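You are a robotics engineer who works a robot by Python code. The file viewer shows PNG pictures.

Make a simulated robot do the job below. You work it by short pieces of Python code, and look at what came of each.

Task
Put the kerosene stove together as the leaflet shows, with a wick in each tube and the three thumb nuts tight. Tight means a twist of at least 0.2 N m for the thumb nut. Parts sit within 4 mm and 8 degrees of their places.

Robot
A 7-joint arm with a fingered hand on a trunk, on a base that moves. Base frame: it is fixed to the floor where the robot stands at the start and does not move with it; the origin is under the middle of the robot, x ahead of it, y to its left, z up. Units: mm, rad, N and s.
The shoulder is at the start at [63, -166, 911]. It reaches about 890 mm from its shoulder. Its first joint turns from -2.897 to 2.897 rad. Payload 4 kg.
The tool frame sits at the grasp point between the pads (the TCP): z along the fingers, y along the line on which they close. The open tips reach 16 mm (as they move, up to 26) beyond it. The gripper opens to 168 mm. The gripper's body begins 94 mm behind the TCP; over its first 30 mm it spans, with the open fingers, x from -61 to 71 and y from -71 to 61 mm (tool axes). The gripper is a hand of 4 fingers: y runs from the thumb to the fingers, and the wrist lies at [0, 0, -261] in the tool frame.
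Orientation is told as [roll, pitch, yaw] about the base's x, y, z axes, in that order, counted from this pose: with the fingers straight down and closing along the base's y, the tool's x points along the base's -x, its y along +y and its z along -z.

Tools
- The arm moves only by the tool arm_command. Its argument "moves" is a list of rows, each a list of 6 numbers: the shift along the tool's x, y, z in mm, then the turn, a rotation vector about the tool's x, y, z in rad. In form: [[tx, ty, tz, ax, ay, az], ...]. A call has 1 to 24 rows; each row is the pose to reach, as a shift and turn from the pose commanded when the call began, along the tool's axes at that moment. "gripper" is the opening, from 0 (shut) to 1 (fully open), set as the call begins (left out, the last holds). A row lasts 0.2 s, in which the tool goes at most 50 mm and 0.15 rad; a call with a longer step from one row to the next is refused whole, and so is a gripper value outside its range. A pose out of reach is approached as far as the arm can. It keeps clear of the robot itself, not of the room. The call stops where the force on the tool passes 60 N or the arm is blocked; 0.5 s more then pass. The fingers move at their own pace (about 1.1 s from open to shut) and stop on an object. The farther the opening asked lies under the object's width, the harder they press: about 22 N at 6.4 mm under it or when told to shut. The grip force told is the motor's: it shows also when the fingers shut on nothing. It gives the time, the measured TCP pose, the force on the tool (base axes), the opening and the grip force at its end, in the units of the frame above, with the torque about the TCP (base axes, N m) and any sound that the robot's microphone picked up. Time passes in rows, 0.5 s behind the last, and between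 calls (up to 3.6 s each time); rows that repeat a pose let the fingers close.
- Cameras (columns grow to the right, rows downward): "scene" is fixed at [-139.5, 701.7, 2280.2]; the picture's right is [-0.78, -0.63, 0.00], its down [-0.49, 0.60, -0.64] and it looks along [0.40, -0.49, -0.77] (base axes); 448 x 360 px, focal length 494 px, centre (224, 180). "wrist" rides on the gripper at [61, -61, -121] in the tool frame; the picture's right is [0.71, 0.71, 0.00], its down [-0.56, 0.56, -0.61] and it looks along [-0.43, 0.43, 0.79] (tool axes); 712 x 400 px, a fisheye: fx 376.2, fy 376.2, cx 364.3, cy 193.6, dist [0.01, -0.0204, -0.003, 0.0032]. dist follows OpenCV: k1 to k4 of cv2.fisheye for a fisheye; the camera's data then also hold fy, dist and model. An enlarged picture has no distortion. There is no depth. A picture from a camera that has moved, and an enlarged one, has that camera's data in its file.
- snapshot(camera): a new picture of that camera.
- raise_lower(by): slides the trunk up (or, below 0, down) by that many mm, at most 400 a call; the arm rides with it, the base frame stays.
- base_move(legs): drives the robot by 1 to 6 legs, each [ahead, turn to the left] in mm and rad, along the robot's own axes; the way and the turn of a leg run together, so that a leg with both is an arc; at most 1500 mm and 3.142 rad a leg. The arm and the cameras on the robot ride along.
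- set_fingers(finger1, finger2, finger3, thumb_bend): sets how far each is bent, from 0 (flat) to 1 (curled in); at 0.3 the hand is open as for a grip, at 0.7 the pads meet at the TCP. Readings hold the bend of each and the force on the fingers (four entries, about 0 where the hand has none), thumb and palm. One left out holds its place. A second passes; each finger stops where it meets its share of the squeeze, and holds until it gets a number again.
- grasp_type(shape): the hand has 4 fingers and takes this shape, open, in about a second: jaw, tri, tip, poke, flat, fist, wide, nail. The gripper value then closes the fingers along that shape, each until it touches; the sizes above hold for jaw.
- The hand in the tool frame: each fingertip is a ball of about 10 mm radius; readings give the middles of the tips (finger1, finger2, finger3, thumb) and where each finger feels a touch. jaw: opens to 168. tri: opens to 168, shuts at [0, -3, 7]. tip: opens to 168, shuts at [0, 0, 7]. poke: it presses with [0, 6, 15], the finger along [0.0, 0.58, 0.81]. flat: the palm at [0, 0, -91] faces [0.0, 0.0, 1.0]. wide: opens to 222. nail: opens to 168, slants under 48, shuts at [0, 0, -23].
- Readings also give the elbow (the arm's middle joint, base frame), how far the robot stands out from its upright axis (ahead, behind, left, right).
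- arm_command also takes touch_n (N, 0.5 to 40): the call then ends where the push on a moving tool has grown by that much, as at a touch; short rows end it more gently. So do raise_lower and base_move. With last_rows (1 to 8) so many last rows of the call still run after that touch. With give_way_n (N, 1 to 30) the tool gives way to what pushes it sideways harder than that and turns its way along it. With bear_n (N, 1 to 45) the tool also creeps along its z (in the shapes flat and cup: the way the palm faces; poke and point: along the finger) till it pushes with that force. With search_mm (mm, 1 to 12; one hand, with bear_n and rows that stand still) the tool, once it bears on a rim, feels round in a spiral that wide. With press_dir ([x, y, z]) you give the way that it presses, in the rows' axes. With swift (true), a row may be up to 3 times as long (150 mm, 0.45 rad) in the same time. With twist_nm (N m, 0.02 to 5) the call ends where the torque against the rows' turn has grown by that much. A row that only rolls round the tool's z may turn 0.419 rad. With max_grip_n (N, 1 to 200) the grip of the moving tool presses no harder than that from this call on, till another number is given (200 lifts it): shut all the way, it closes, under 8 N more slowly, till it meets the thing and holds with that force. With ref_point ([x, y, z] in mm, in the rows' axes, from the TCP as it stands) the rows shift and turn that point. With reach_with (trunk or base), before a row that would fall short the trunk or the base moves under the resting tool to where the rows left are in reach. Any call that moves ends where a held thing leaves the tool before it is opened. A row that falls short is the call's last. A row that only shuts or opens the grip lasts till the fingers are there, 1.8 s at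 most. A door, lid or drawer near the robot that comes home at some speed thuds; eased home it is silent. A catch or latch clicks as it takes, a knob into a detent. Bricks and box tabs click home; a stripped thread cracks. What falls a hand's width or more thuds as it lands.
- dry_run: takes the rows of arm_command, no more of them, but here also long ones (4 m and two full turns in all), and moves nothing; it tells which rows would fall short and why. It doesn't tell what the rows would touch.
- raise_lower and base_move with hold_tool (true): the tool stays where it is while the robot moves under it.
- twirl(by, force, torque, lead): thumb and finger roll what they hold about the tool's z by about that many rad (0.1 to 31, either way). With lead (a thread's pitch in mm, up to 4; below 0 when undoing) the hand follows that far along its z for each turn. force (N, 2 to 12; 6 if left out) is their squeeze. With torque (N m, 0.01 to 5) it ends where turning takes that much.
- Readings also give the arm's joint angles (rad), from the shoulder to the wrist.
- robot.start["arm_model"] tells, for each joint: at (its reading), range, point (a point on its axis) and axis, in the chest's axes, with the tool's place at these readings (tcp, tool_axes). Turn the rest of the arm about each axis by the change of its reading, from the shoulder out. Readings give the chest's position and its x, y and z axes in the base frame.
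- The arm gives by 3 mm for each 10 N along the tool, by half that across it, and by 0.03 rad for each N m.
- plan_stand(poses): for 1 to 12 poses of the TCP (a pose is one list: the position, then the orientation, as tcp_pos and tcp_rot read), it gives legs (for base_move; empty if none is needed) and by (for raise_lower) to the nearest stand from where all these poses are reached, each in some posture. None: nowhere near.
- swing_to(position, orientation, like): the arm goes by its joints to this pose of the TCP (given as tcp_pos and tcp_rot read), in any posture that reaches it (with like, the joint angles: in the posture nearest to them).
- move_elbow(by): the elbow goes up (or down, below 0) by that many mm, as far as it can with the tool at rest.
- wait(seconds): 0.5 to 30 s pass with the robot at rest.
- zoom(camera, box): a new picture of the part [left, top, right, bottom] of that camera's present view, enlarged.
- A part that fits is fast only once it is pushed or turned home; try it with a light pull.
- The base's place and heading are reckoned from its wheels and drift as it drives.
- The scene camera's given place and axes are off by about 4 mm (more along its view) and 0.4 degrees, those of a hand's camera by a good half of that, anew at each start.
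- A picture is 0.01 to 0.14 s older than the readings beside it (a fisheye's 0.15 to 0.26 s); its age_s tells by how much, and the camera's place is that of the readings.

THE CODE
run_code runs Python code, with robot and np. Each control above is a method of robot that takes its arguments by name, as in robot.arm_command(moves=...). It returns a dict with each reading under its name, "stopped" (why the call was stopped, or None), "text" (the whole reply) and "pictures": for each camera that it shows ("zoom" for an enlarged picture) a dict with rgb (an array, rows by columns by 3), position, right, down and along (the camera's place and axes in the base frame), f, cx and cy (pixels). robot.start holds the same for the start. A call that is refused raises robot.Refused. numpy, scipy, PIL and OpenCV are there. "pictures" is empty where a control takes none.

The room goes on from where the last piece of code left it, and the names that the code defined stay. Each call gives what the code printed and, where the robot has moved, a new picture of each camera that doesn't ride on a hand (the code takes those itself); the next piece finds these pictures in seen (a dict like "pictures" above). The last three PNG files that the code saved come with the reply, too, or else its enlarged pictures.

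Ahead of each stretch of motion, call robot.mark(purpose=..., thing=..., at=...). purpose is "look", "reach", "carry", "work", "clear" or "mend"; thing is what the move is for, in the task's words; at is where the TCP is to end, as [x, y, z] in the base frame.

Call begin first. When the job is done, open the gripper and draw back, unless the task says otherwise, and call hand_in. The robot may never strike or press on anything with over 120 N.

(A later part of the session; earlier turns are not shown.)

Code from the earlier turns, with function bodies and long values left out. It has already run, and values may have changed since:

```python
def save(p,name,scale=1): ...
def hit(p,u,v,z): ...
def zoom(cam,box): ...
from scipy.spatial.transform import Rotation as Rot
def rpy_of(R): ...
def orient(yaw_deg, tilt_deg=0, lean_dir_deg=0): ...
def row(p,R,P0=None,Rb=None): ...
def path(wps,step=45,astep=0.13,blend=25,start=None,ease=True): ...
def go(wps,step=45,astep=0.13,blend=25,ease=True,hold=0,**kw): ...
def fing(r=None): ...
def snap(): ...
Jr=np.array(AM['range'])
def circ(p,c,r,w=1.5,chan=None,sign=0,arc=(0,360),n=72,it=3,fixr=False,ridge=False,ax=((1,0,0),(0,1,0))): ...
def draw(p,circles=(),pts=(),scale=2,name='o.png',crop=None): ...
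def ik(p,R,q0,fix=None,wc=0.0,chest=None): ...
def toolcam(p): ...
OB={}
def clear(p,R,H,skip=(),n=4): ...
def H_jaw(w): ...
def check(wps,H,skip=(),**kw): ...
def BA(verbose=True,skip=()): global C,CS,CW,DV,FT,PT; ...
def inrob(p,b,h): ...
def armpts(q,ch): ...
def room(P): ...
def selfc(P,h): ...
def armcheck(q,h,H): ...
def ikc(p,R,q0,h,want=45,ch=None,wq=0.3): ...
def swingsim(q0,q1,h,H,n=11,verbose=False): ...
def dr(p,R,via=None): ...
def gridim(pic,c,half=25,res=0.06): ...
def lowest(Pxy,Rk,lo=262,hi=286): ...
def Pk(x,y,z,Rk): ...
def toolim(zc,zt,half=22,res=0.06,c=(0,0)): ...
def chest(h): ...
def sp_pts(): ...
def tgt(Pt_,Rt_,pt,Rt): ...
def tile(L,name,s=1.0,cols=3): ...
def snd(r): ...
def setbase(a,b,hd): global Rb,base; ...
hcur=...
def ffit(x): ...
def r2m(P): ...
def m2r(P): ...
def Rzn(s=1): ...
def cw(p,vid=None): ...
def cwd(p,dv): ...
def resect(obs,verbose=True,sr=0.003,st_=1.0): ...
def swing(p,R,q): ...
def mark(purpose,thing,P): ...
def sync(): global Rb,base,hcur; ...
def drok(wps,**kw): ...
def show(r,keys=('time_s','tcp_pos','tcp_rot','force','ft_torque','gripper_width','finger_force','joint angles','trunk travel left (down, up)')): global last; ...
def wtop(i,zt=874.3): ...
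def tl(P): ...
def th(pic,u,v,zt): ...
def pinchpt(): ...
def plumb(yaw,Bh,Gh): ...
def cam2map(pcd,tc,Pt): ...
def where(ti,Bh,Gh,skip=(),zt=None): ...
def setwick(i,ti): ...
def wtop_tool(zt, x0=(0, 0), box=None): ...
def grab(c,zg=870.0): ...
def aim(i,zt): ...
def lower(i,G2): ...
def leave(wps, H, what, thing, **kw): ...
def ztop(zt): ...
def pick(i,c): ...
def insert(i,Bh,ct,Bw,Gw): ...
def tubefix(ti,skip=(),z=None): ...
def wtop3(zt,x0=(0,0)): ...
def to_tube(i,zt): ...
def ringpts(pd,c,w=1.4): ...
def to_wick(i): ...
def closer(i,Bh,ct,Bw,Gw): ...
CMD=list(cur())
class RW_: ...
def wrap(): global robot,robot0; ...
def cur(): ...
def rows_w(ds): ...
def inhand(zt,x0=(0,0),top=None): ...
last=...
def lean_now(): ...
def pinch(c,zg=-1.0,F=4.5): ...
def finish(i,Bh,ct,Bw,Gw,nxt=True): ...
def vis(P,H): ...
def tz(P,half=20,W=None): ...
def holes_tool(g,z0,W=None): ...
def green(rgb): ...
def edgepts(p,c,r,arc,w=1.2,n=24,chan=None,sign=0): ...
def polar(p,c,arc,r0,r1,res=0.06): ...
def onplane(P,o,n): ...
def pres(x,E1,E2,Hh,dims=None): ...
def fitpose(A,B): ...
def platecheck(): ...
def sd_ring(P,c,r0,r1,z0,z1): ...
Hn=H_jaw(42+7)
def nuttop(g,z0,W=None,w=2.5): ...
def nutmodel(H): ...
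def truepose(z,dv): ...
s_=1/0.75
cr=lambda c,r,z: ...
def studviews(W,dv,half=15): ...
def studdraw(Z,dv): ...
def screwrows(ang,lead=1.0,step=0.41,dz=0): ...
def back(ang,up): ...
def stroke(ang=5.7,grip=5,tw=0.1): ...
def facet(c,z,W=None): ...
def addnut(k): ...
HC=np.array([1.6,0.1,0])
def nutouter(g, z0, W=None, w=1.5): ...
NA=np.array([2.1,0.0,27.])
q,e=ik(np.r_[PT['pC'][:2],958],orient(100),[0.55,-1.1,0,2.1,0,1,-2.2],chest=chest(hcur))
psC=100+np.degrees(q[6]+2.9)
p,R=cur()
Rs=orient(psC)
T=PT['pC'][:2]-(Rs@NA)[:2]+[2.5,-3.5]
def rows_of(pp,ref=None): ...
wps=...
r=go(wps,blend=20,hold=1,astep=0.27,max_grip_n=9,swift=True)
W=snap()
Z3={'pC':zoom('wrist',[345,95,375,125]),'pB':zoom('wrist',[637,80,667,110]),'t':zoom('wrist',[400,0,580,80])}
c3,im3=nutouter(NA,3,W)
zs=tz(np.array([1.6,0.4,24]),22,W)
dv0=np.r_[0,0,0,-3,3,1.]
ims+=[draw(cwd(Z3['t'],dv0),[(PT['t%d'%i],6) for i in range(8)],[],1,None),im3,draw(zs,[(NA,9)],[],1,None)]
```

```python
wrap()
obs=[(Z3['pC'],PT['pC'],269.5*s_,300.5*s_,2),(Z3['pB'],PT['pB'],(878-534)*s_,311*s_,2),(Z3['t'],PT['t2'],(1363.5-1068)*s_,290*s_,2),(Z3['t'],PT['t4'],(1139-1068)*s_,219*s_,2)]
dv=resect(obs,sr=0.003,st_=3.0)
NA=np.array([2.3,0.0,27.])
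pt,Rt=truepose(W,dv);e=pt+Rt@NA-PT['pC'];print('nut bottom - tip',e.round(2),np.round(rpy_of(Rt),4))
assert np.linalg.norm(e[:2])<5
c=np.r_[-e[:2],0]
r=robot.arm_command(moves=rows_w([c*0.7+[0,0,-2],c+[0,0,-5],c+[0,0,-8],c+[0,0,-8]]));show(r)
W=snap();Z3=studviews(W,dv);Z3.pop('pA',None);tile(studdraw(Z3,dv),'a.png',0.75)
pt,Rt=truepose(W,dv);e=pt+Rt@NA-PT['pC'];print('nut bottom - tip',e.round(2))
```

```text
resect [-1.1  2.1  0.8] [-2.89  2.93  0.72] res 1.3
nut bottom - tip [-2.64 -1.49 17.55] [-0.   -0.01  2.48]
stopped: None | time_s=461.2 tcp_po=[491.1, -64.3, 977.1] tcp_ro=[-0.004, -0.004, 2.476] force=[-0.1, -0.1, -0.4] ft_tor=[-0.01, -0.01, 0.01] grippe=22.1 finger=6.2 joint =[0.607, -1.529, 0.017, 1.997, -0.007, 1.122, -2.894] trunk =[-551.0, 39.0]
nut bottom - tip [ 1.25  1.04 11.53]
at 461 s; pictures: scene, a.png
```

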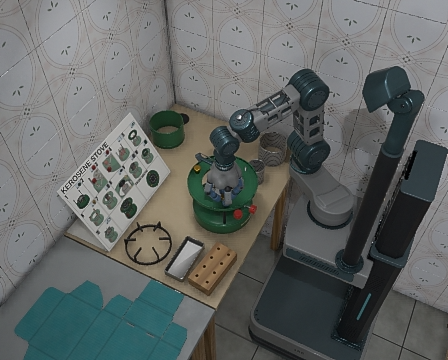

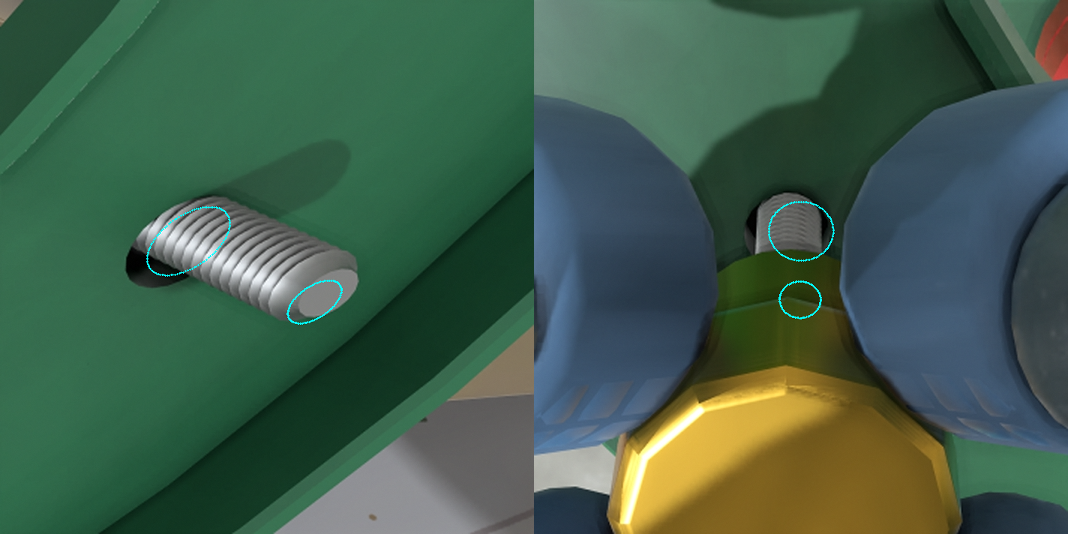

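```python
wrap()
obs=[(Z3['pC'],np.r_[PT['pC'][:2],927.7],254.5*s_,222*s_,2),(Z3['pB'],PT['pB'],328*s_,292*s_,2)]
dv=resect(obs,sr=0.002,st_=4.0)
pt,Rt=truepose(W,dv);e=pt+Rt@NA-PT['pC'];print('nut bottom - tip',e.round(2))
assert np.linalg.norm(e[:2])<2
c=np.r_[-e[:2],0];h0=e[2]
r=robot.arm_command(moves=rows_w([c+[0,0,-d] for d in [h0*0.4,h0*0.75]+[h0+k for k in(0,2,4.5,7,8.5,10,11.5)]]),touch_n=3.5);show(r);fing();print(r['text'].split('\n')[-1])
W=snap();pt,Rt=truepose(W,dv);e=pt+Rt@NA-PT['pC'];print('nut bottom - tip',e.round(2))
c3,im3=nutouter(NA,3,W);tile([im3],'a.png',0.6)
```

```text
resect [0.7 0.4 1.2] [-4.58  1.33 -0.4 ] res 0.3
nut bottom - tip [-0.19 -0.34 10.27]
stopped: stopped in row 9: the force on the tool changed by as much a | time_s=463.6 tcp_po=[492.8, -61.6, 958.1] tcp_ro=[-0.002, -0.004, 2.476] force=[-0.6, -0.2, -2.6] ft_tor=[-0.01, 0.02, 0.01] grippe=22.0 finger=6.5 joint =[0.611, -1.531, 0.045, 2.037, -0.007, 1.058, -2.894] trunk =[-551.0, 39.0]
{'gripper_width': 22.0, 'finger_force': 6.5, 'shape': 'jaw', 'bend': [0.65, 0.65, 0.65, 0.64], 'finger forces': [5.7, 6.5, 6.5, 0.1, 5.2, 0.1], 'fingertips': [[20.7, -0.3, 6.1], [0.5, 20.6, 7.3], [-18.3, 0.1, 7.1], [0.1, -19.5, 6.7]], 'touch': [[13.8, -0.9, 6.6], [1.4, 13.2, 7.1], [-11.8, 1.3, 7.0], [-1.2, -13.0, 6.5]]}
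stopped in row 9: the force on the tool changed by as much as was asked; the commanded pose now lies on the row's line, as far along as the tool got
nut bottom - tip [-0.18 -0.64 -9.57]
nut [ 2.31 -0.2   3.  ] 0.15 70
at 464 s; pictures: scene, a.png
```

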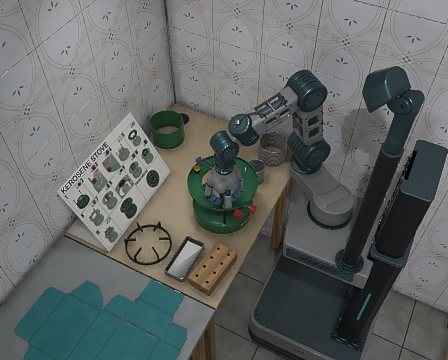

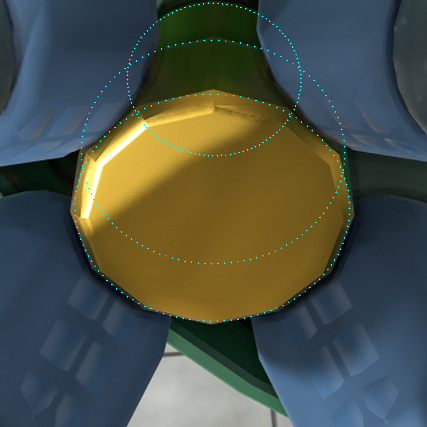

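```python
wrap()
mark('work','thumb nut',cur()[0])
print(robot.dry_run(moves=screwrows(5.9))['text'].split('fingertips')[0])
r=robot.arm_command(moves=screwrows(5.9,dz=0.5),twist_nm=0.12);show(r);fing()
ims=[]
if not r['stopped']:
  for up in (1.35,0.95):
    r=back(5.9,up)
    c2,im=nutouter(HC,4,w=2.5);ims.append(im)
    assert not r['stopped'] and np.linalg.norm(c2[:2]-HC[:2])<3
    r=stroke(5.9)
    if r['stopped'] or np.linalg.norm(r['force'])>6:break
  tile(ims,'b.png',0.6)
```

```text
every row is in reach

stopped: None | time_s=467.0 tcp_po=[491.0, -63.0, 956.6] tcp_ro=[0.002, -0.006, 2.863] force=[-0.2, -1.4, 0.5] ft_tor=[0.02, 0.05, 0.02] grippe=20.9 finger=6.1 joint =[0.459, -1.365, -0.04, 2.136, -0.014, 1.045, 2.995] trunk =[-551.0, 39.0]
{'gripper_width': 20.9, 'finger_force': 6.1, 'shape': 'jaw', 'bend': [0.65, 0.65, 0.65, 0.65], 'finger forces': [8.6, 8.9, 9.0, 0.1, 7.7, 0.0], 'fingertips': [[20.3, -0.3, 5.3], [0.5, 20.6, 7.3], [-18.3, 0.1, 7.1], [0.1, -19.5, 6.7]], 'touch': [[12.2, 0.5, 6.4], [0.4, 12.4, 7.6], [-12.2, -0.5, 6.5], [-0.5, -12.7, 6.4]]}
stopped: None | time_s=471.3 tcp_po=[492.0, -63.0, 958.7] tcp_ro=[0.001, -0.007, 2.483] force=[-0.6, -0.6, 0.0] ft_tor=[-0.03, 0.01, -0.05] grippe=36.2 finger=0.1 joint =[0.522, -1.435, -0.005, 2.094, -0.014, 1.051, -2.902] trunk =[-551.0, 39.0]
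nut [ 2.12 -0.12  4.  ] 0.16 72
stopped: None | time_s=475.8 tcp_po=[491.3, -62.8, 956.9] tcp_ro=[-0.002, -0.006, 2.862] force=[-0.1, 0.0, 1.5] ft_tor=[0.01, -0.02, 0.04] grippe=20.3 finger=5.0 joint =[0.471, -1.381, -0.035, 2.131, -0.012, 1.042, 2.998] trunk =[-551.0, 39.0]
{'gripper_width': 20.3, 'finger_force': 5.0, 'shape': 'jaw', 'bend': [0.65, 0.65, 0.65, 0.66], 'finger forces': [3.9, 5.5, 4.3, 0.0, 6.0, 0.0], 'fingertips': [[20.9, -0.4, 5.4], [-0.3, 20.1, 7.7], [-19.8, 0.2, 5.7], [-0.2, -19.3, 7.4]], 'touch': [[13.0, 0.0, 6.2], [-0.2, 12.5, 6.4], [-11.9, -0.1, 6.3], [0.2, -12.3, 6.6]]}
stops so far: 2
stopped: None | time_s=480.1 tcp_po=[493.0, -62.9, 957.7] tcp_ro=[-0.004, -0.007, 2.482] force=[-0.1, -0.3, -0.6] ft_tor=[0.02, 0.02, 0.0] grippe=37.1 finger=0.1 joint =[0.525, -1.44, -0.005, 2.094, -0.01, 1.049, -2.902] trunk =[-551.0, 39.0]
nut [ 2.29 -0.6   4.  ] 0.14 72
stopped: None | time_s=484.6 tcp_po=[490.9, -62.3, 957.4] tcp_ro=[-0.001, -0.006, 2.857] force=[-0.4, -0.3, 0.6] ft_tor=[-0.01, 0.0, 0.01] grippe=24.0 finger=4.9 joint =[0.515, -1.428, -0.007, 2.1, -0.01, 1.049, 3.005] trunk =[-551.0, 39.0]
{'gripper_width': 24.0, 'finger_force': 4.9, 'shape': 'jaw', 'bend': [0.65, 0.65, 0.65, 0.64], 'finger forces': [4.4, 4.1, 4.8, 0.0, 3.6, 0.0], 'fingertips': [[21.0, -0.4, 5.8], [0.2, 20.7, 6.5], [-20.5, 0.4, 6.6], [0.3, -20.9, 5.8]], 'touch': [[13.6, -0.8, 5.4], [0.0, 13.1, 6.1], [-12.4, -0.2, 7.2], [-0.2, -12.0, 5.6]]}
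stops so far: 2
at 485 s; pictures: scene, b.png
```

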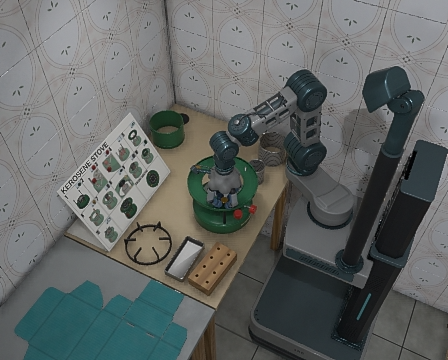

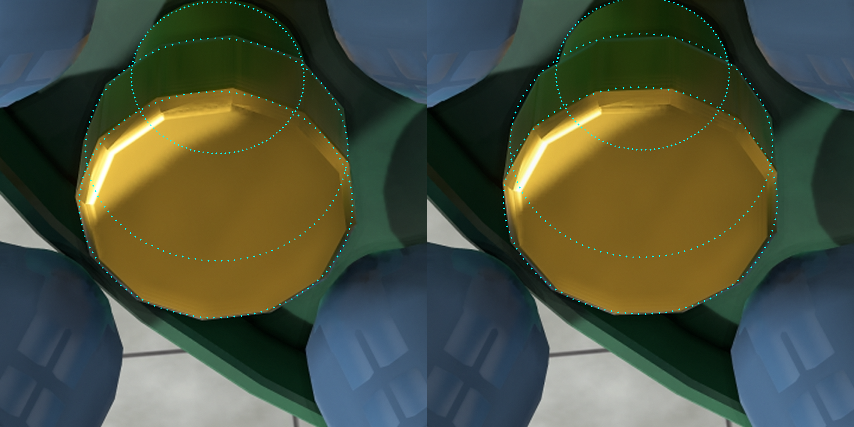

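```python
wrap()
ims=[]
for up,g,tw in ((0.75,5,0.1),(0.2,13,0.28)):
    r=back(5.9,up)
    c2,im=nutouter(HC,5,w=2.5);ims.append(im)
    assert not r['stopped'] and np.linalg.norm(c2[:2]-HC[:2])<3
    r=stroke(5.9,g,tw)
    if r['stopped'] or np.linalg.norm(r['force'])>6:break
tile(ims,'b.png',0.6);print(r["joints allow a turn about the tool's z of"])
```

```text
stopped: None | time_s=489.1 tcp_po=[492.6, -62.8, 959.1] tcp_ro=[-0.001, -0.005, 2.479] force=[0.1, -0.4, 0.1] ft_tor=[-0.01, -0.01, 0.03] grippe=35.3 finger=0.0 joint =[0.538, -1.45, 0.0, 2.087, -0.01, 1.051, -2.901] trunk =[-551.0, 39.0]
nut [ 1.87 -0.01  5.  ] 0.12 71
stopped: None | time_s=493.2 tcp_po=[493.1, -61.7, 956.1] tcp_ro=[-0.007, -0.002, 2.859] force=[2.1, 0.8, 0.4] ft_tor=[0.0, -0.01, 0.03] grippe=19.4 finger=5.1 joint =[0.527, -1.443, -0.003, 2.096, -0.009, 1.042, 3.004] trunk =[-551.0, 39.0]
{'gripper_width': 19.4, 'finger_force': 5.1, 'shape': 'jaw', 'bend': [0.65, 0.65, 0.65, 0.66], 'finger forces': [5.1, 3.9, 4.7, 0.1, 6.9, 0.0], 'fingertips': [[19.9, -0.2, 8.0], [0.6, 20.0, 6.3], [-20.1, 0.1, 6.4], [0.3, -18.9, 6.6]], 'touch': [[13.2, -0.5, 6.9], [-0.2, 14.0, 6.2], [-13.3, 0.1, 7.8], [-0.5, -12.0, 6.3]]}
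stops so far: 2
stopped: None | time_s=497.5 tcp_po=[493.3, -61.9, 956.5] tcp_ro=[-0.002, -0.004, 2.485] force=[0.2, 0.3, 0.0] ft_tor=[0.03, 0.0, 0.02] grippe=36.0 finger=0.1 joint =[0.538, -1.454, 0.003, 2.087, -0.009, 1.047, -2.904] trunk =[-551.0, 39.0]
nut [ 3.09 -0.27  5.  ] 0.14 72
stopped: stopped in row 14: the torque grew by the amount asked; the  | time_s=501.6 tcp_po=[491.5, -61.6, 955.8] tcp_ro=[-0.001, 0.001, -2.088] force=[-1.0, 0.2, -0.4] ft_tor=[0.02, -0.02, -0.3] grippe=22.8 finger=12.6 joint =[0.45, -1.361, -0.042, 2.143, -0.005, 1.04, 1.66] trunk =[-552.0, 38.0]
{'gripper_width': 22.8, 'finger_force': 12.6, 'shape': 'jaw', 'bend': [0.66, 0.65, 0.65, 0.65], 'finger forces': [11.2, 12.8, 14.1, 0.0, 12.9, 0.0], 'fingertips': [[18.9, 0.6, 5.5], [-0.2, 19.9, 6.7], [-19.6, -0.3, 6.2], [-0.6, -19.2, 5.8]], 'touch': [[12.1, 0.0, 6.1], [-1.1, 14.5, 6.7], [-14.0, 0.8, 5.2], [-0.8, -12.0, 6.7]]}
stopped in row 14: the torque grew by the amount asked; the commanded pose is now the measured one
[1.396, -4.538]
at 502 s; pictures: scene, b.png
```

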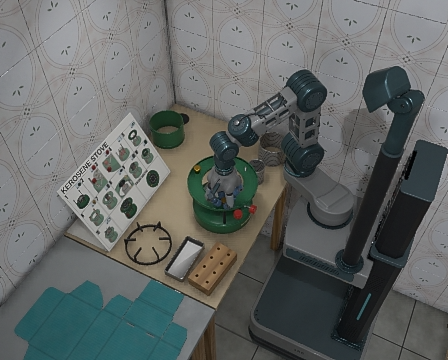

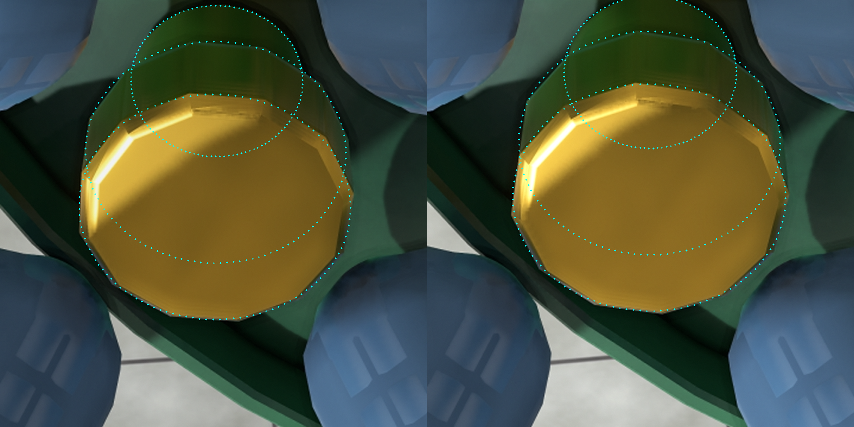

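```python
wrap()
c2,im=nutouter(HC,5,w=2.5);o1=facet(c2,5)
r=robot.arm_command(moves=[[0,0,0,0,0,0.03*i] for i in range(1,5)]+[[0,0,0,0,0,0.12]]*2);show(r);fing()
o2=facet(c2,5);tile([np.clip(o1*1.3,0,255).astype(np.uint8),np.clip(o2*1.3,0,255).astype(np.uint8)],'b.png',1.0)
```

```text
nut [ 1.44 -0.18  5.  ] 0.19 72
stopped: None | time_s=502.8 tcp_po=[491.6, -61.7, 955.7] tcp_ro=[-0.002, -0.002, -2.199] force=[0.1, -0.8, 0.2] ft_tor=[-0.06, -0.05, 0.02] grippe=22.8 finger=12.7 joint =[0.442, -1.353, -0.045, 2.149, -0.003, 1.04, 1.772] trunk =[-552.0, 38.0]
{'gripper_width': 22.8, 'finger_force': 12.7, 'shape': 'jaw', 'bend': [0.66, 0.65, 0.65, 0.65], 'finger forces': [11.2, 11.7, 12.1, 0.0, 11.9, 0.1], 'fingertips': [[18.9, 0.6, 5.5], [-0.2, 19.9, 6.7], [-19.6, -0.3, 6.2], [-0.6, -19.2, 5.8]], 'touch': [[11.7, -1.6, 6.1], [0.3, 12.1, 6.0], [-13.2, 0.9, 5.7], [-0.5, -11.8, 6.0]]}
at 503 s; pictures: scene, b.png
```

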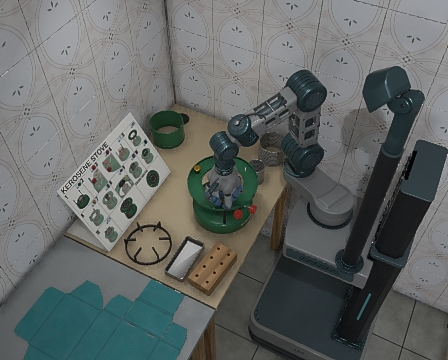

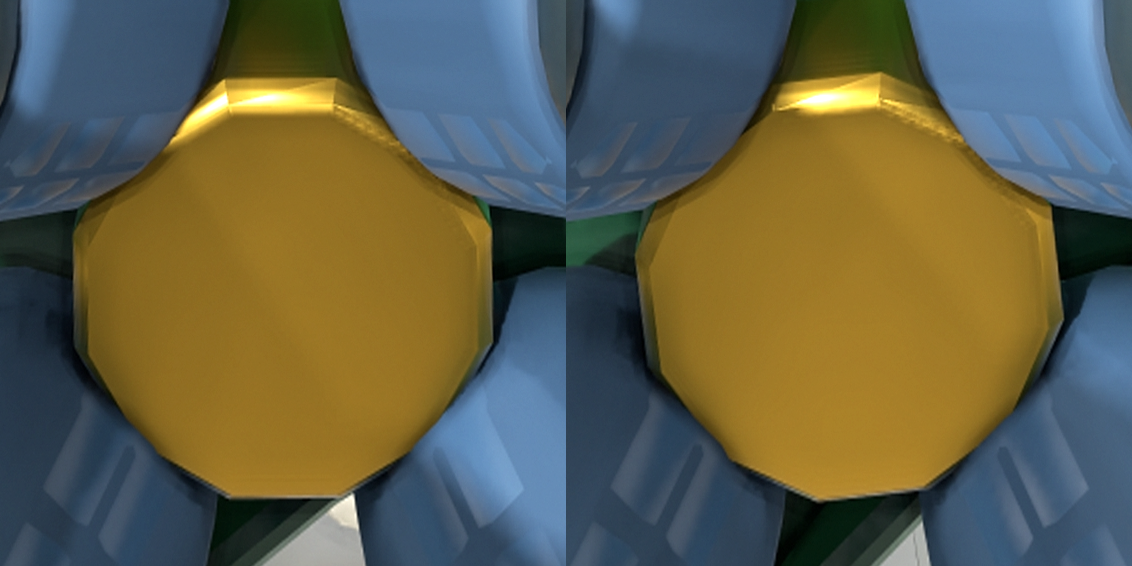

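```python
wrap()
r=robot.arm_command(moves=[[0,0,0,0,0,0.035*i] for i in range(1,5)]+[[0,0,0,0,0,0.14]]*2,max_grip_n=16);show(r);fing()
o3=facet(c2,5);tile([np.clip(o2*1.3,0,255).astype(np.uint8),np.clip(o3*1.3,0,255).astype(np.uint8)],'b.png',1.0)
```

```text
stopped: None | time_s=504.5 tcp_po=[491.5, -61.9, 955.6] tcp_ro=[-0.001, -0.001, -2.33] force=[0.4, -0.5, 1.0] ft_tor=[-0.01, 0.01, 0.44] grippe=22.8 finger=16.3 joint =[0.433, -1.344, -0.052, 2.154, -0.003, 1.038, 1.899] trunk =[-552.0, 38.0]
{'gripper_width': 22.8, 'finger_force': 16.3, 'shape': 'jaw', 'bend': [0.66, 0.65, 0.65, 0.65], 'finger forces': [14.5, 14.5, 14.9, 0.0, 14.0, 0.1], 'fingertips': [[18.9, 0.6, 5.5], [-0.2, 19.9, 6.7], [-19.6, -0.3, 6.2], [-0.6, -19.2, 5.8]], 'touch': [[11.6, 0.7, 6.5], [-0.5, 13.0, 6.3], [-13.7, -0.1, 6.7], [-0.2, -12.3, 5.8]]}
at 505 s; pictures: scene, b.png
```

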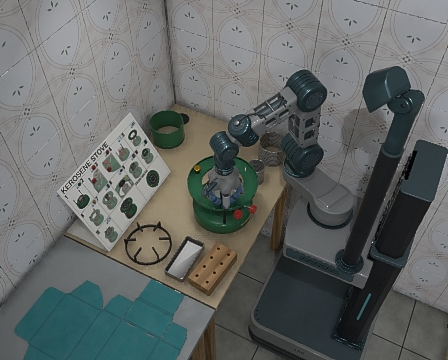

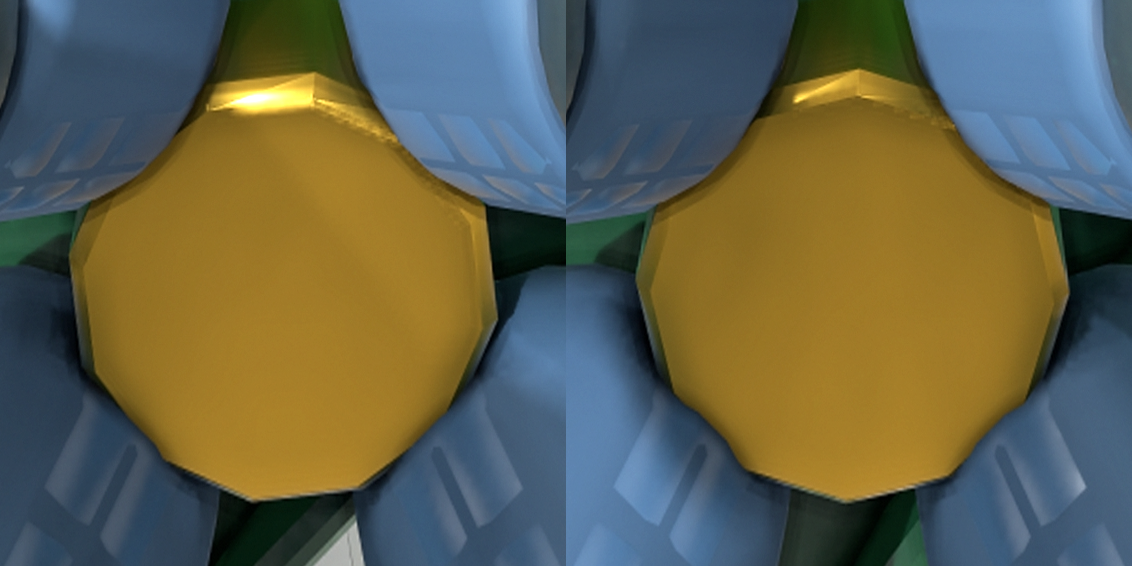

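```python
wrap()
addnut('pC')
p,R=cur();Rn=orient(40,9,-5);N3=PT['n3'].copy();zt_=Rn[:,2]
G=N3+[0,0,-5.5]-Rn@[1.6,0.1,8]
out=np.array([np.cos(np.radians(-5)),np.sin(np.radians(-5)),0])
wps=[(np.r_[p[:2],992],orient(-125)),(np.array([640,-120,1000.]),orient(-40,4,-5)),(G-zt_*205+out*8,orient(25,9,-5)),(G-zt_*95+out*10,Rn),(G-zt_*36+out*2,Rn)]
print([w[0].round(0) for w in wps],G)
check(wps+[(G,Rn)],Hn,blend=18,skip=('nut3',));print(clear(G,Rn,Hn,('nut3',)),clear(G-zt_*36,Rn,Hn,('nut3',)))
drok(wps+[(G,Rn)],blend=18,astep=0.25);print(len(path(wps,blend=18,astep=0.25)))
sync();q,e=ik(G,Rn,[0.5,-0.85,0.85,1.5,0,0.85,-1.7],chest=chest(hcur));print(q.round(2),e,armcheck(q,hcur,Hn))
```

```text
[array([494., -63., 992.]), array([ 640., -120., 1000.]), array([ 775., -154.,  989.]), array([ 760., -152.,  881.]), array([ 743., -151.,  822.])] [ 734.92 -150.26  786.71]
[('table', (3.8, [735.0, -150.0, 787.0])), ('NpC', (7.8, [494.0, -63.0, 961.0])), ('plate', (13.3, [739.0, -151.0, 804.0])), ('NpA', (26.4, [626.0, -114.0, 999.0]))]
[(3.8, 'table'), (17.0, 'plate'), (25.7, 'tank'), (28.0, 'postA')] [(15.0, 'plate'), (33.4, 'postA'), (34.8, 'tank'), (35.1, 'NpA')]
16
[ 0.57 -0.77  0.84  1.49 -0.13  0.94 -1.75] 4.4707882285853165e-07 {'room': 2, 'things': 9, 'self': 335}
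at 505 s; pictures: scene
```

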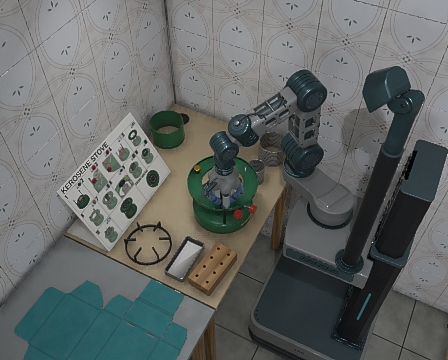

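```python
wrap()
S,pp,RR=armpts(q,chest(hcur));print(sorted((round(float((f(S[:,:3])-S[:,3]).min())),k,int((f(S[:,:3])-S[:,3]).argmin())) for k,f in OB.items())[:4])
mark('clear','thumb nut',np.r_[p[:2],992])
r=robot.arm_command(moves=[[0.]*6],gripper=42/168,max_grip_n=6);show(r);fing()
p,R=cur();wps[0]=(np.r_[p[:2],995],orient(-125))
mark('reach','thumb nut',G)
r=go(wps[:4],blend=18,astep=0.25,swift=True,step=42)
assert not r['stopped']
r=go(wps[4:],step=25,hold=1);fing()
W=snap();save(W,'a.png',1.5);save(zoom('scene',[150,110,270,230]),'b.png',1.5)
```

```text
[(42, 'plate', 29), (56, 'NpA', 29), (69, 'postA', 29), (121, 'leaf', 29)]
stopped: None | time_s=505.6 tcp_po=[491.5, -61.8, 955.5] tcp_ro=[-0.002, -0.002, -2.343] force=[-0.5, 0.3, 0.1] ft_tor=[0.0, 0.06, -0.02] grippe=43.4 finger=0.1 joint =[0.433, -1.342, -0.051, 2.154, -0.003, 1.038, 1.913] trunk =[-552.0, 38.0]
{'gripper_width': 43.4, 'finger_force': 0.1, 'shape': 'jaw', 'bend': [0.6, 0.6, 0.6, 0.6], 'finger forces': [0.1, 0.1, 0.0, 0.0, 0.1, 0.0], 'fingertips': [[31.4, 0.2, 6.2], [-0.5, 30.4, 6.9], [-31.4, 0.0, 6.9], [0.0, -29.4, 5.1]]}
stopped: None | time_s=509.3 tcp_po=[757.3, -150.9, 879.1] tcp_ro=[0.111, 0.114, 0.715] force=[-0.6, -0.2, 0.4] ft_tor=[0.0, -0.04, 0.0] grippe=43.4 finger=0.2 joint =[0.901, -1.052, 1.103, 0.674, -0.81, 1.48, -1.098] trunk =[-552.0, 38.0]
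stopped: None | time_s=510.5 tcp_po=[740.2, -148.0, 823.0] tcp_ro=[0.11, 0.113, 0.714] force=[-0.1, 0.0, -0.5] ft_tor=[-0.04, 0.0, -0.02] grippe=43.4 finger=0.0 joint =[1.077, -1.269, 1.318, 0.464, -0.792, 1.47, -1.075] trunk =[-552.0, 38.0]
{'gripper_width': 43.4, 'finger_force': 0.0, 'shape': 'jaw', 'bend': [0.6, 0.6, 0.6, 0.6], 'finger forces': [0.0, 0.0, 0.0, 0.0, 0.0, 0.0], 'fingertips': [[31.4, 0.2, 6.2], [0.3, 31.2, 6.2], [-31.4, 0.0, 6.9], [0.0, -29.4, 5.1]]}
at 511 s; pictures: scene, a.png, b.png
```

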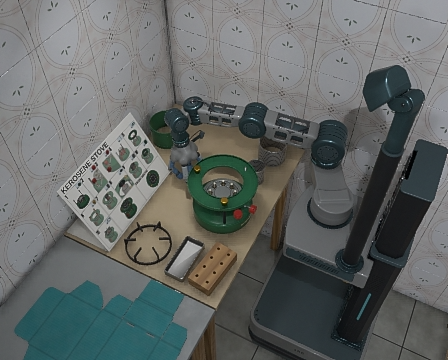

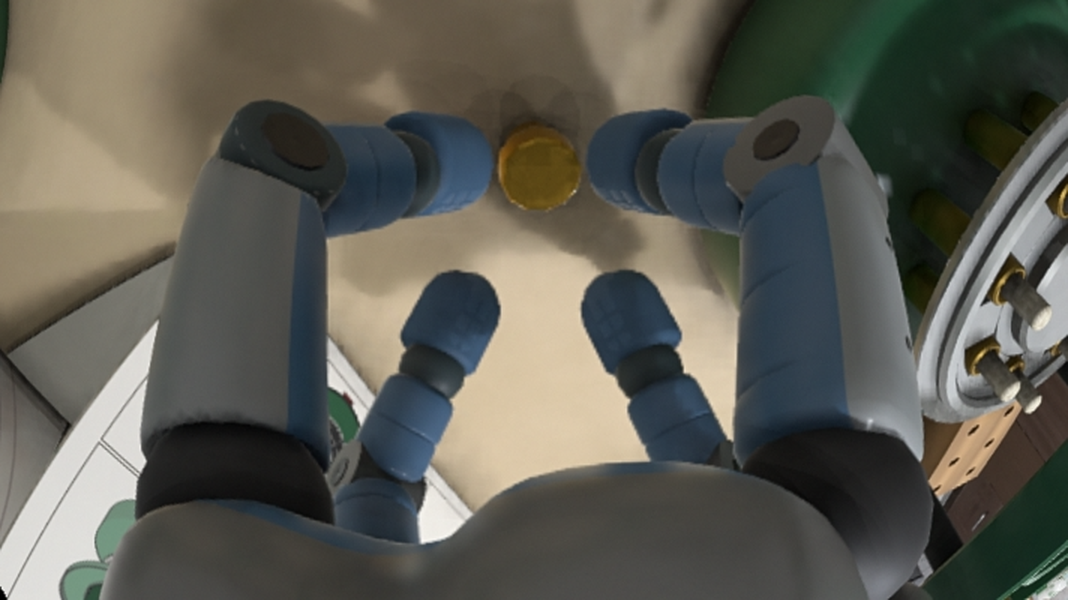

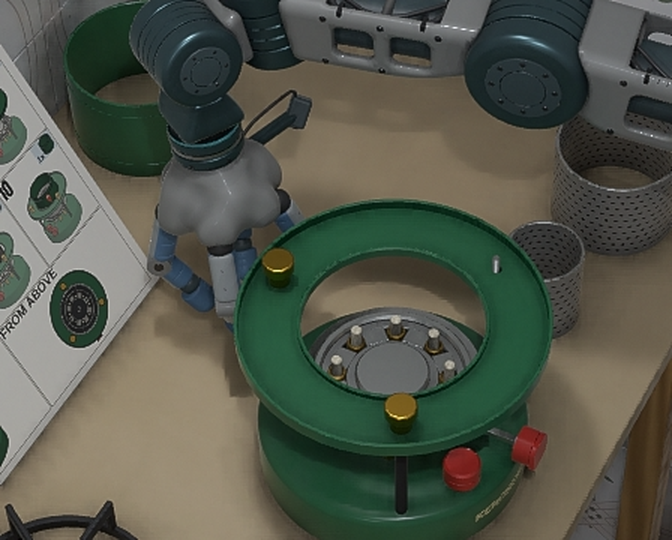

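```python
wrap();sync()
q=np.array(last['joint angles']);print(last['elbow'],armcheck(q,hcur,Hn))
def armdist(q):
    S,pp,RR=armpts(q,chest(hcur));print(sorted((round(float((f(S[:,:3])-S[:,3]).min())),k,int((f(S[:,:3])-S[:,3]).argmin())) for k,f in OB.items())[:5],'room',(room(S[:,:3])-S[:,3]).min().round())
armdist(q)
q2,e=ik(G,Rn,q+0.7*(q-[0.901,-1.052,1.103,0.674,-0.81,1.48,-1.098]),chest=chest(hcur));print(q2.round(2),e);armdist(q2)
p,R=cur();e1,e2=R.T@[1,0,0],R.T@[0,1,0];up_=R.T@[0,0,1]
def nutlean(g,W=None,w=2.5,r=12.6):
    p,R=cur();e1,e2=R.T@[1,0,0],R.T@[0,1,0];up_=R.T@[0,0,1]
    za=tz(g,42,W);ca,ra,m,n=circ(za,g,r,w=w,it=4,ax=(e1,e2));print('nut',ca.round(2),round(ra,2),round(m,2),n)
    return ca,draw(za,[(ca,ra,(e1,e2)),(ca-9.5*up_,12.7,(e1,e2)),(ca-24*up_,9,(e1,e2))],[],1,None)
g=hit(toolcam(W),540/1.5,173/1.5,40);ca,im=nutlean(g,W);tile([im],'a.png')
```

```text
[559.1, -309.6, 1102.2] {'room': 39, 'things': 17, 'self': 235}
[(68, 'plate', 29), (75, 'NpA', 29), (90, 'postA', 29), (106, 'postB', 11), (133, 'leaf', 29)] room 150.0
[ 1.14 -1.34  1.45  0.34 -0.77  1.46 -1.08] 5.907986219678859e-07
[(42, 'plate', 29), (56, 'NpA', 29), (69, 'postA', 29), (76, 'postB', 11), (121, 'leaf', 29)] room 146.0
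nut [ 4.92 -3.47 40.08] 12.67 0.12 71
at 511 s; pictures: a.png
```

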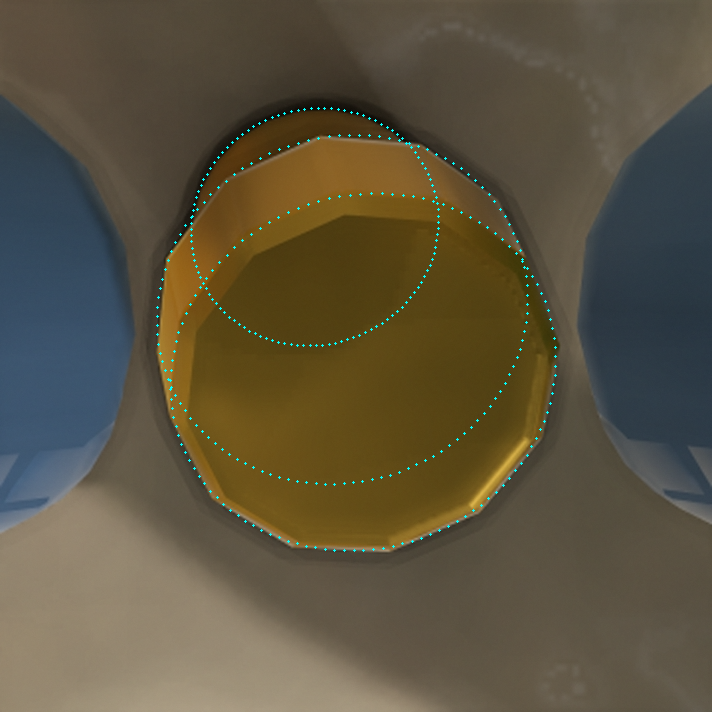

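```python
wrap()
d=ca-4.8*up_-[1.6,0.1,8];print(d)
rr=[[float(d[0]*min(1,2*s)),float(d[1]*min(1,2*s)),float(d[2]*s),0,0,0] for s in(0.2,0.45,0.7,0.9,1,1)]
r=robot.arm_command(moves=rr,touch_n=4);show(r)
assert not r['stopped']
c3,im=nutlean(np.array([1.6,0.1,8])+4.8*up_);ims=[im];e=c3-4.8*up_-[1.6,0.1,8];print(e)
if np.linalg.norm(e[:2])<3:
    r=robot.arm_command(moves=[[float(e[0]),float(e[1]),0,0,0,0]]*4,gripper=0,max_grip_n=6);show(r);fing()
    c3,im=nutlean(np.array([1.6,0.1,8])+4.8*up_);ims.append(im)
tile(ims,'a.png',0.9)
```

```text
[ 2.78 -4.09 36.82]
stopped: None | time_s=512.7 tcp_po=[735.7, -152.2, 785.8] tcp_ro=[0.11, 0.112, 0.711] force=[0.1, 0.3, -0.2] ft_tor=[0.0, 0.02, 0.0] grippe=43.4 finger=0.0 joint =[1.133, -1.326, 1.454, 0.332, -0.771, 1.466, -1.093] trunk =[-552.0, 38.0]
nut [2.96 0.54 3.34] 12.58 0.1 70
[ 0.82 -0.08  0.08]
stopped: None | time_s=514.6 tcp_po=[734.2, -154.3, 786.3] tcp_ro=[0.11, 0.112, 0.711] force=[-0.4, -0.7, -0.5] ft_tor=[-0.01, 0.02, 0.0] grippe=24.9 finger=4.5 joint =[1.138, -1.33, 1.454, 0.332, -0.773, 1.466, -1.091] trunk =[-552.0, 38.0]
{'gripper_width': 24.9, 'finger_force': 4.5, 'shape': 'jaw', 'bend': [0.65, 0.65, 0.65, 0.64], 'finger forces': [3.2, 4.2, 4.0, 0.1, 2.9, 0.0], 'fingertips': [[21.3, 0.6, 5.7], [-0.3, 19.6, 5.4], [-20.3, 0.0, 7.0], [0.2, -21.9, 6.6]], 'touch': [[13.2, 0.1, 4.2], [0.4, 11.4, 6.5], [-11.6, 0.0, 7.1], [-0.2, -12.8, 7.1]]}
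nut [ 2.67 -0.31  3.22] 12.64 0.14 69
at 515 s; pictures: scene, a.png
```

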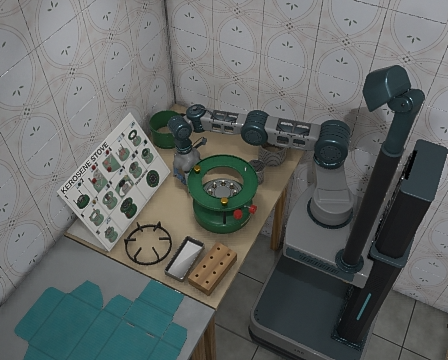

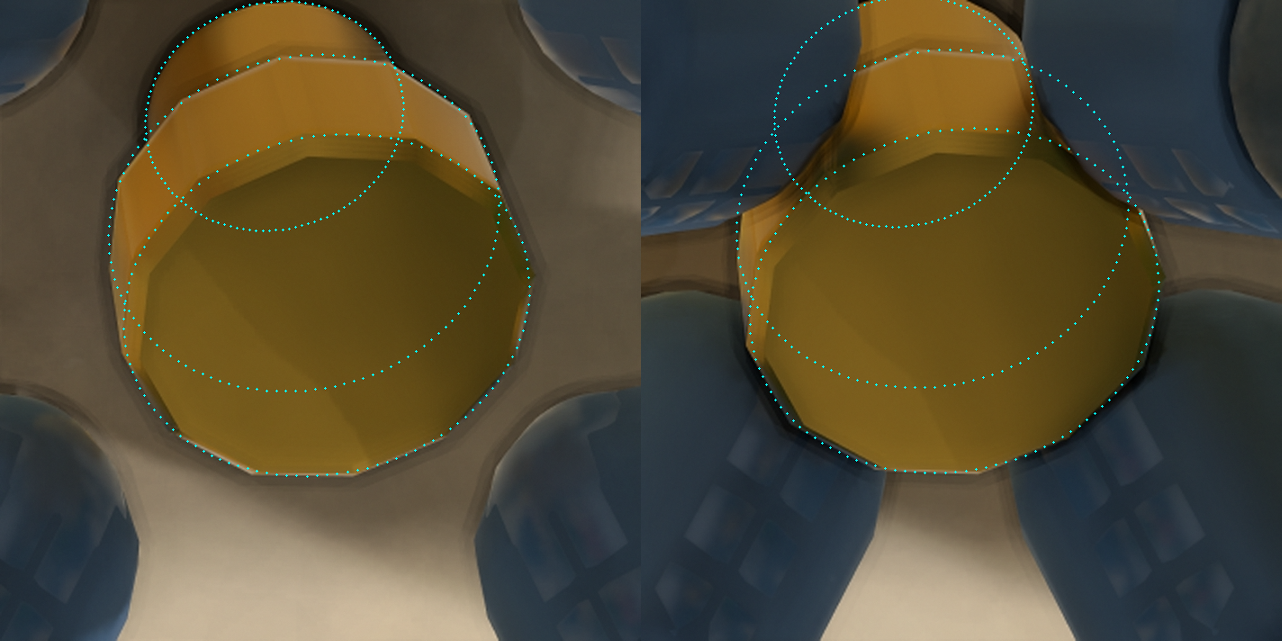

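```python
wrap()
OB.pop('nut3',None)
p,R=cur();upN=R.T@[0,0,1];NA=c3-24*upN;print(NA)
Rz=lambda a:Rot.from_euler('z',np.radians(a)).as_matrix()
Rs=Rz(64)@R;T=PT['pB']+[0,0,16.5]-Rs@NA+[2.5,-3,0];zt_=R[:,2]
wps=[(p-zt_*36+out*3,R),(p-zt_*95+out*11,R),(p-zt_*215+out*6,Rz(10)@R),(np.r_[T[:2]+[10,3],1003],Rz(58)@R),(T,Rs)]
drok(wps,blend=18);check(wps,nutmodel(H_jaw(28)),blend=18,skip=('table',))
mark('carry','thumb nut',T-[0,0,26])
r=go(wps,blend=18,hold=1,max_grip_n=7);fing();print(r["joints allow a turn about the tool's z of"],r['elbow'])
W=snap();save(W,'a.png',2)
```

```text
[-0.01 -2.93 26.92]
[('postB', (15.4, [534.0, -232.0, 984.0])), ('plate', (15.8, [741.0, -157.0, 804.0]))]
stopped: None | time_s=518.1 tcp_po=[532.5, -229.3, 985.1] tcp_ro=[0.115, 0.112, 1.828] force=[0.0, 0.3, -0.8] ft_tor=[0.0, -0.03, 0.01] grippe=24.5 finger=4.7 joint =[1.838, -2.08, 0.742, 0.949, -1.391, 1.655, -1.527] trunk =[-552.0, 38.0]
{'gripper_width': 24.5, 'finger_force': 4.7, 'shape': 'jaw', 'bend': [0.65, 0.65, 0.65, 0.64], 'finger forces': [4.1, 4.7, 4.8, 0.0, 3.5, 0.0], 'fingertips': [[21.3, 0.6, 5.7], [0.4, 19.4, 5.3], [-20.3, 0.0, 6.2], [0.2, -21.9, 6.6]], 'touch': [[12.8, -0.8, 4.5], [-0.2, 12.4, 5.9], [-11.9, 0.0, 7.1], [-0.9, -14.2, 7.3]]}
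[4.887, -1.396] [387.2, -365.5, 1233.2]
at 518 s; pictures: scene, a.png
```

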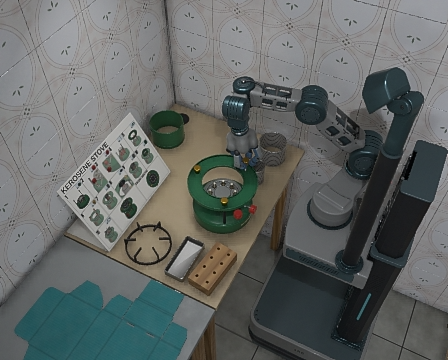

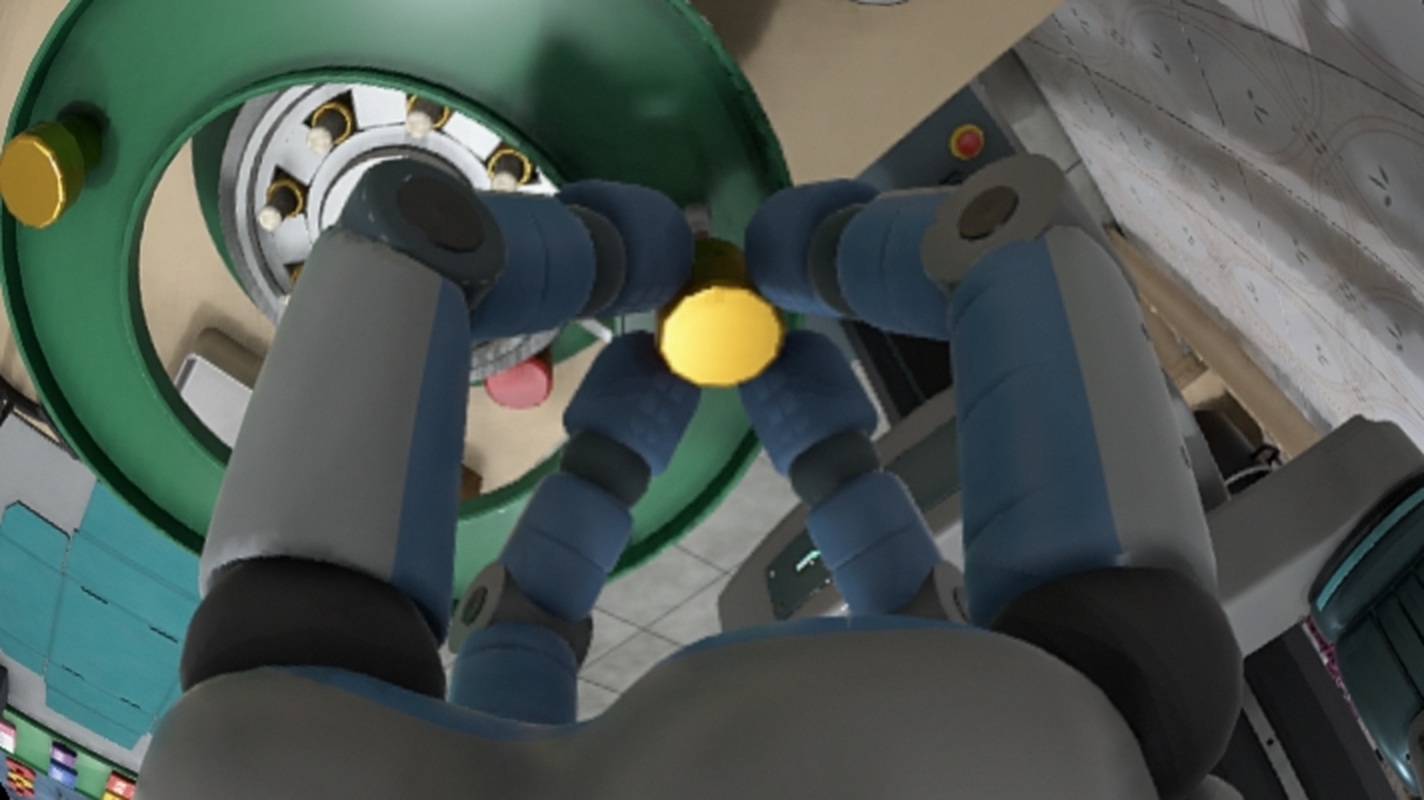

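```python
wrap();sync();print(Jr.round(2).tolist());armdist(np.array(last['joint angles']))
Z3={'pB':zoom('wrist',[335,95,365,125]),'t':zoom('wrist',[120,30,280,130])}
c4,im3=nutlean(c3,W,w=1.5);zs=tz(NA,22,W)
p,R=cur();e1,e2=R.T@[1,0,0],R.T@[0,1,0]
ims=[draw(cwd(Z3['pB'],dv0),[(PT['pB'],1.8),(np.r_[PT['pB'][:2],927.7],3)],[],1,None)]
ims+=[draw(cwd(Z3['t'],dv0),[(PT['t%d'%i],6) for i in range(8)],[],1,None),im3,draw(zs,[(NA,9,(e1,e2)),(c3-9.5*upN,12.7,(e1,e2))],[],1,None)]
tile(ims,'a.png',1,2)
```

```text
[[-2.86, 2.86], [-2.36, 2.36], [-1.47, 2.06], [0.03, 2.57], [-1.47, 1.47], [-2.01, 2.01], [-3.0, 3.0]]
[(127, 'wallR', 0), (164, 'table', 1), (184, 'postB', 29), (191, 'plate', 29), (205, 'NpA', 29)] room 135.0
nut [ 3.2  -0.17  3.29] 12.1 0.12 64
at 518 s; pictures: a.png
```

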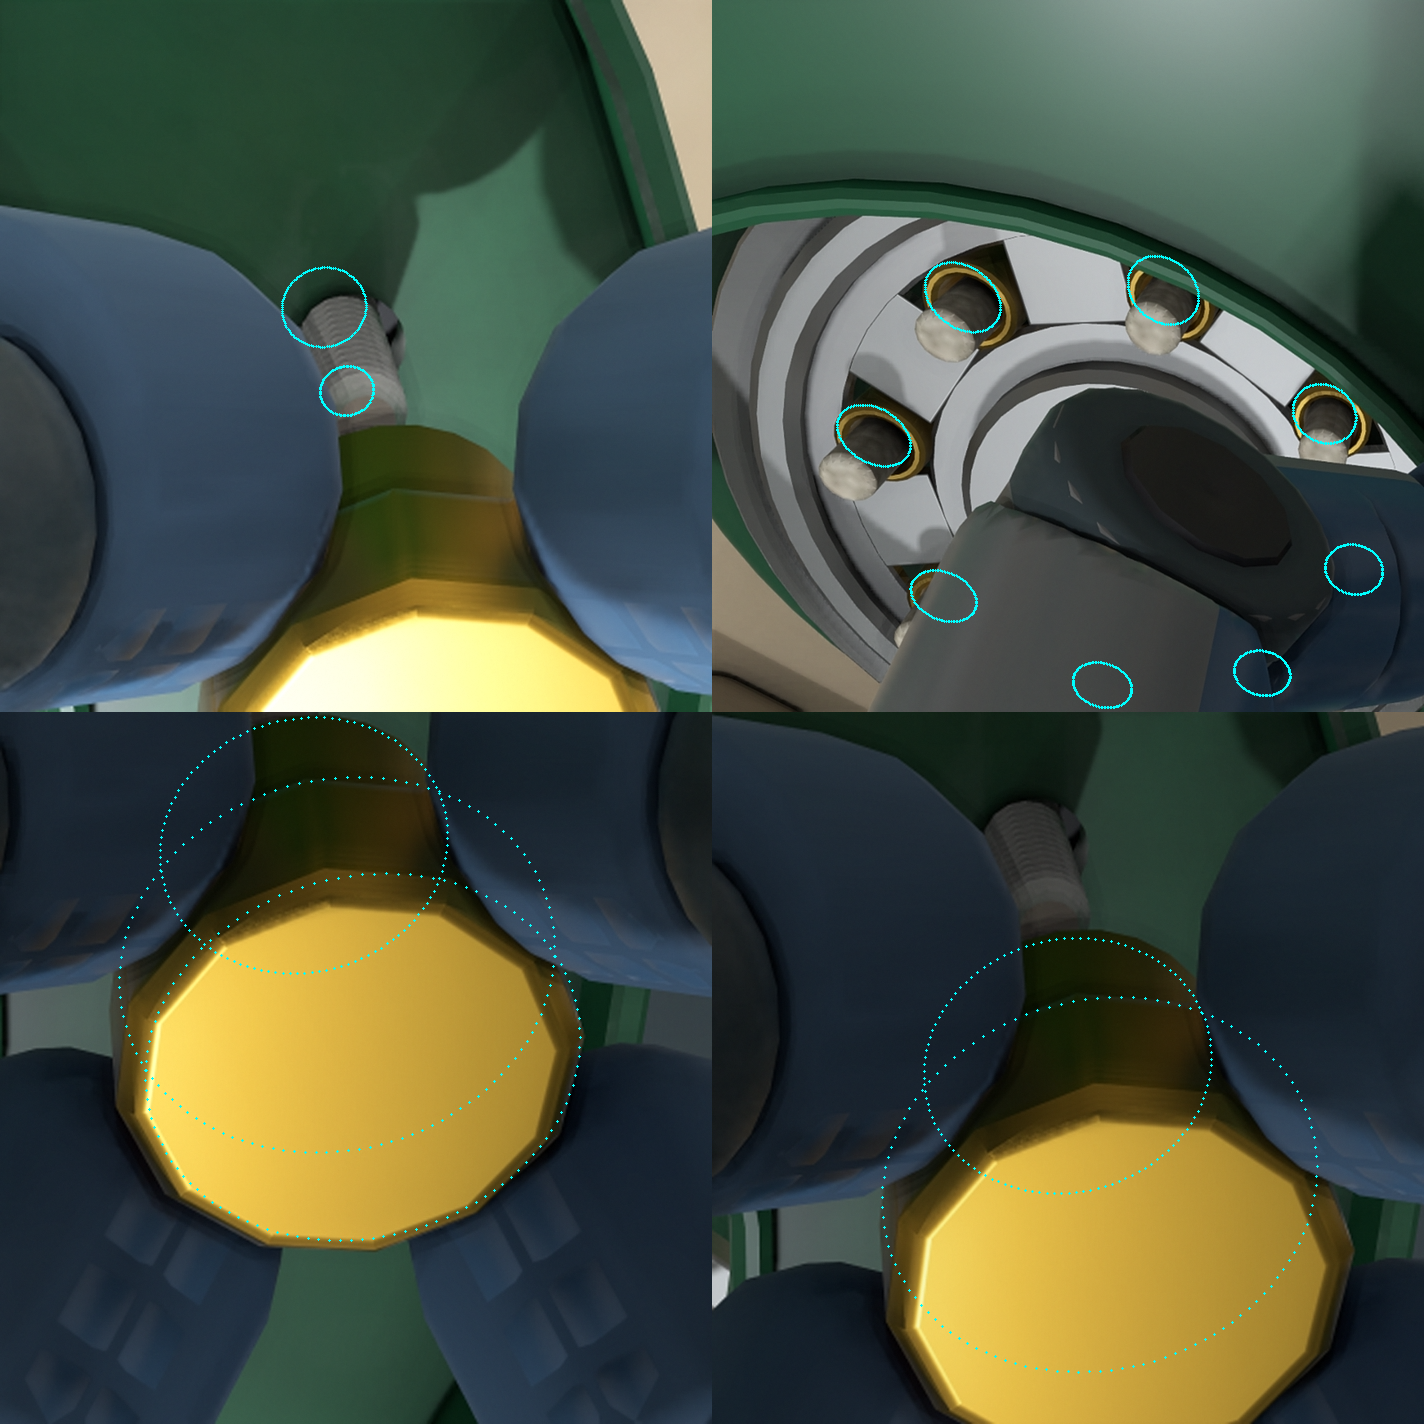

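```python
wrap()
NA=NA+[0.35,-0.35,0]
r=robot.move_elbow(by=110);show(r);print(r['elbow'],r["joints allow a turn about the tool's z of"]);fing()
W=snap()
Z3={'pB':zoom('wrist',[335,95,365,125]),'t':zoom('wrist',[120,30,280,130])}
ims=[draw(cwd(Z3['pB'],dv0),[(PT['pB'],1.8),(np.r_[PT['pB'][:2],927.7],3)],[],1,None)]
ims+=[draw(cwd(Z3['t'],dv0),[(PT['t%d'%i],6) for i in range(8)],[],1,None)]
tile(ims,'a.png',1,2)
```

```text
stopped: None | time_s=518.5 tcp_po=[532.5, -229.2, 985.0] tcp_ro=[0.115, 0.112, 1.828] force=[-0.5, 0.1, -0.4] ft_tor=[0.02, 0.0, -0.01] grippe=24.5 finger=5.1 joint =[1.838, -2.08, 0.742, 0.951, -1.391, 1.655, -1.527] trunk =[-552.0, 38.0]
Traceback (most recent call last):
  File "code274", line 3, in <module>
    r=robot.move_elbow(by=110);show(r);print(r['elbow'],r["joints allow a turn about the tool's z of"]);fing()
                                                        ~^^^^^^^^^^^^^^^^^^^^^^^^^^^^^^^^^^^^^^^^^^^^^
KeyError: "joints allow a turn about the tool's z of"
at 519 s; pictures: scene
```

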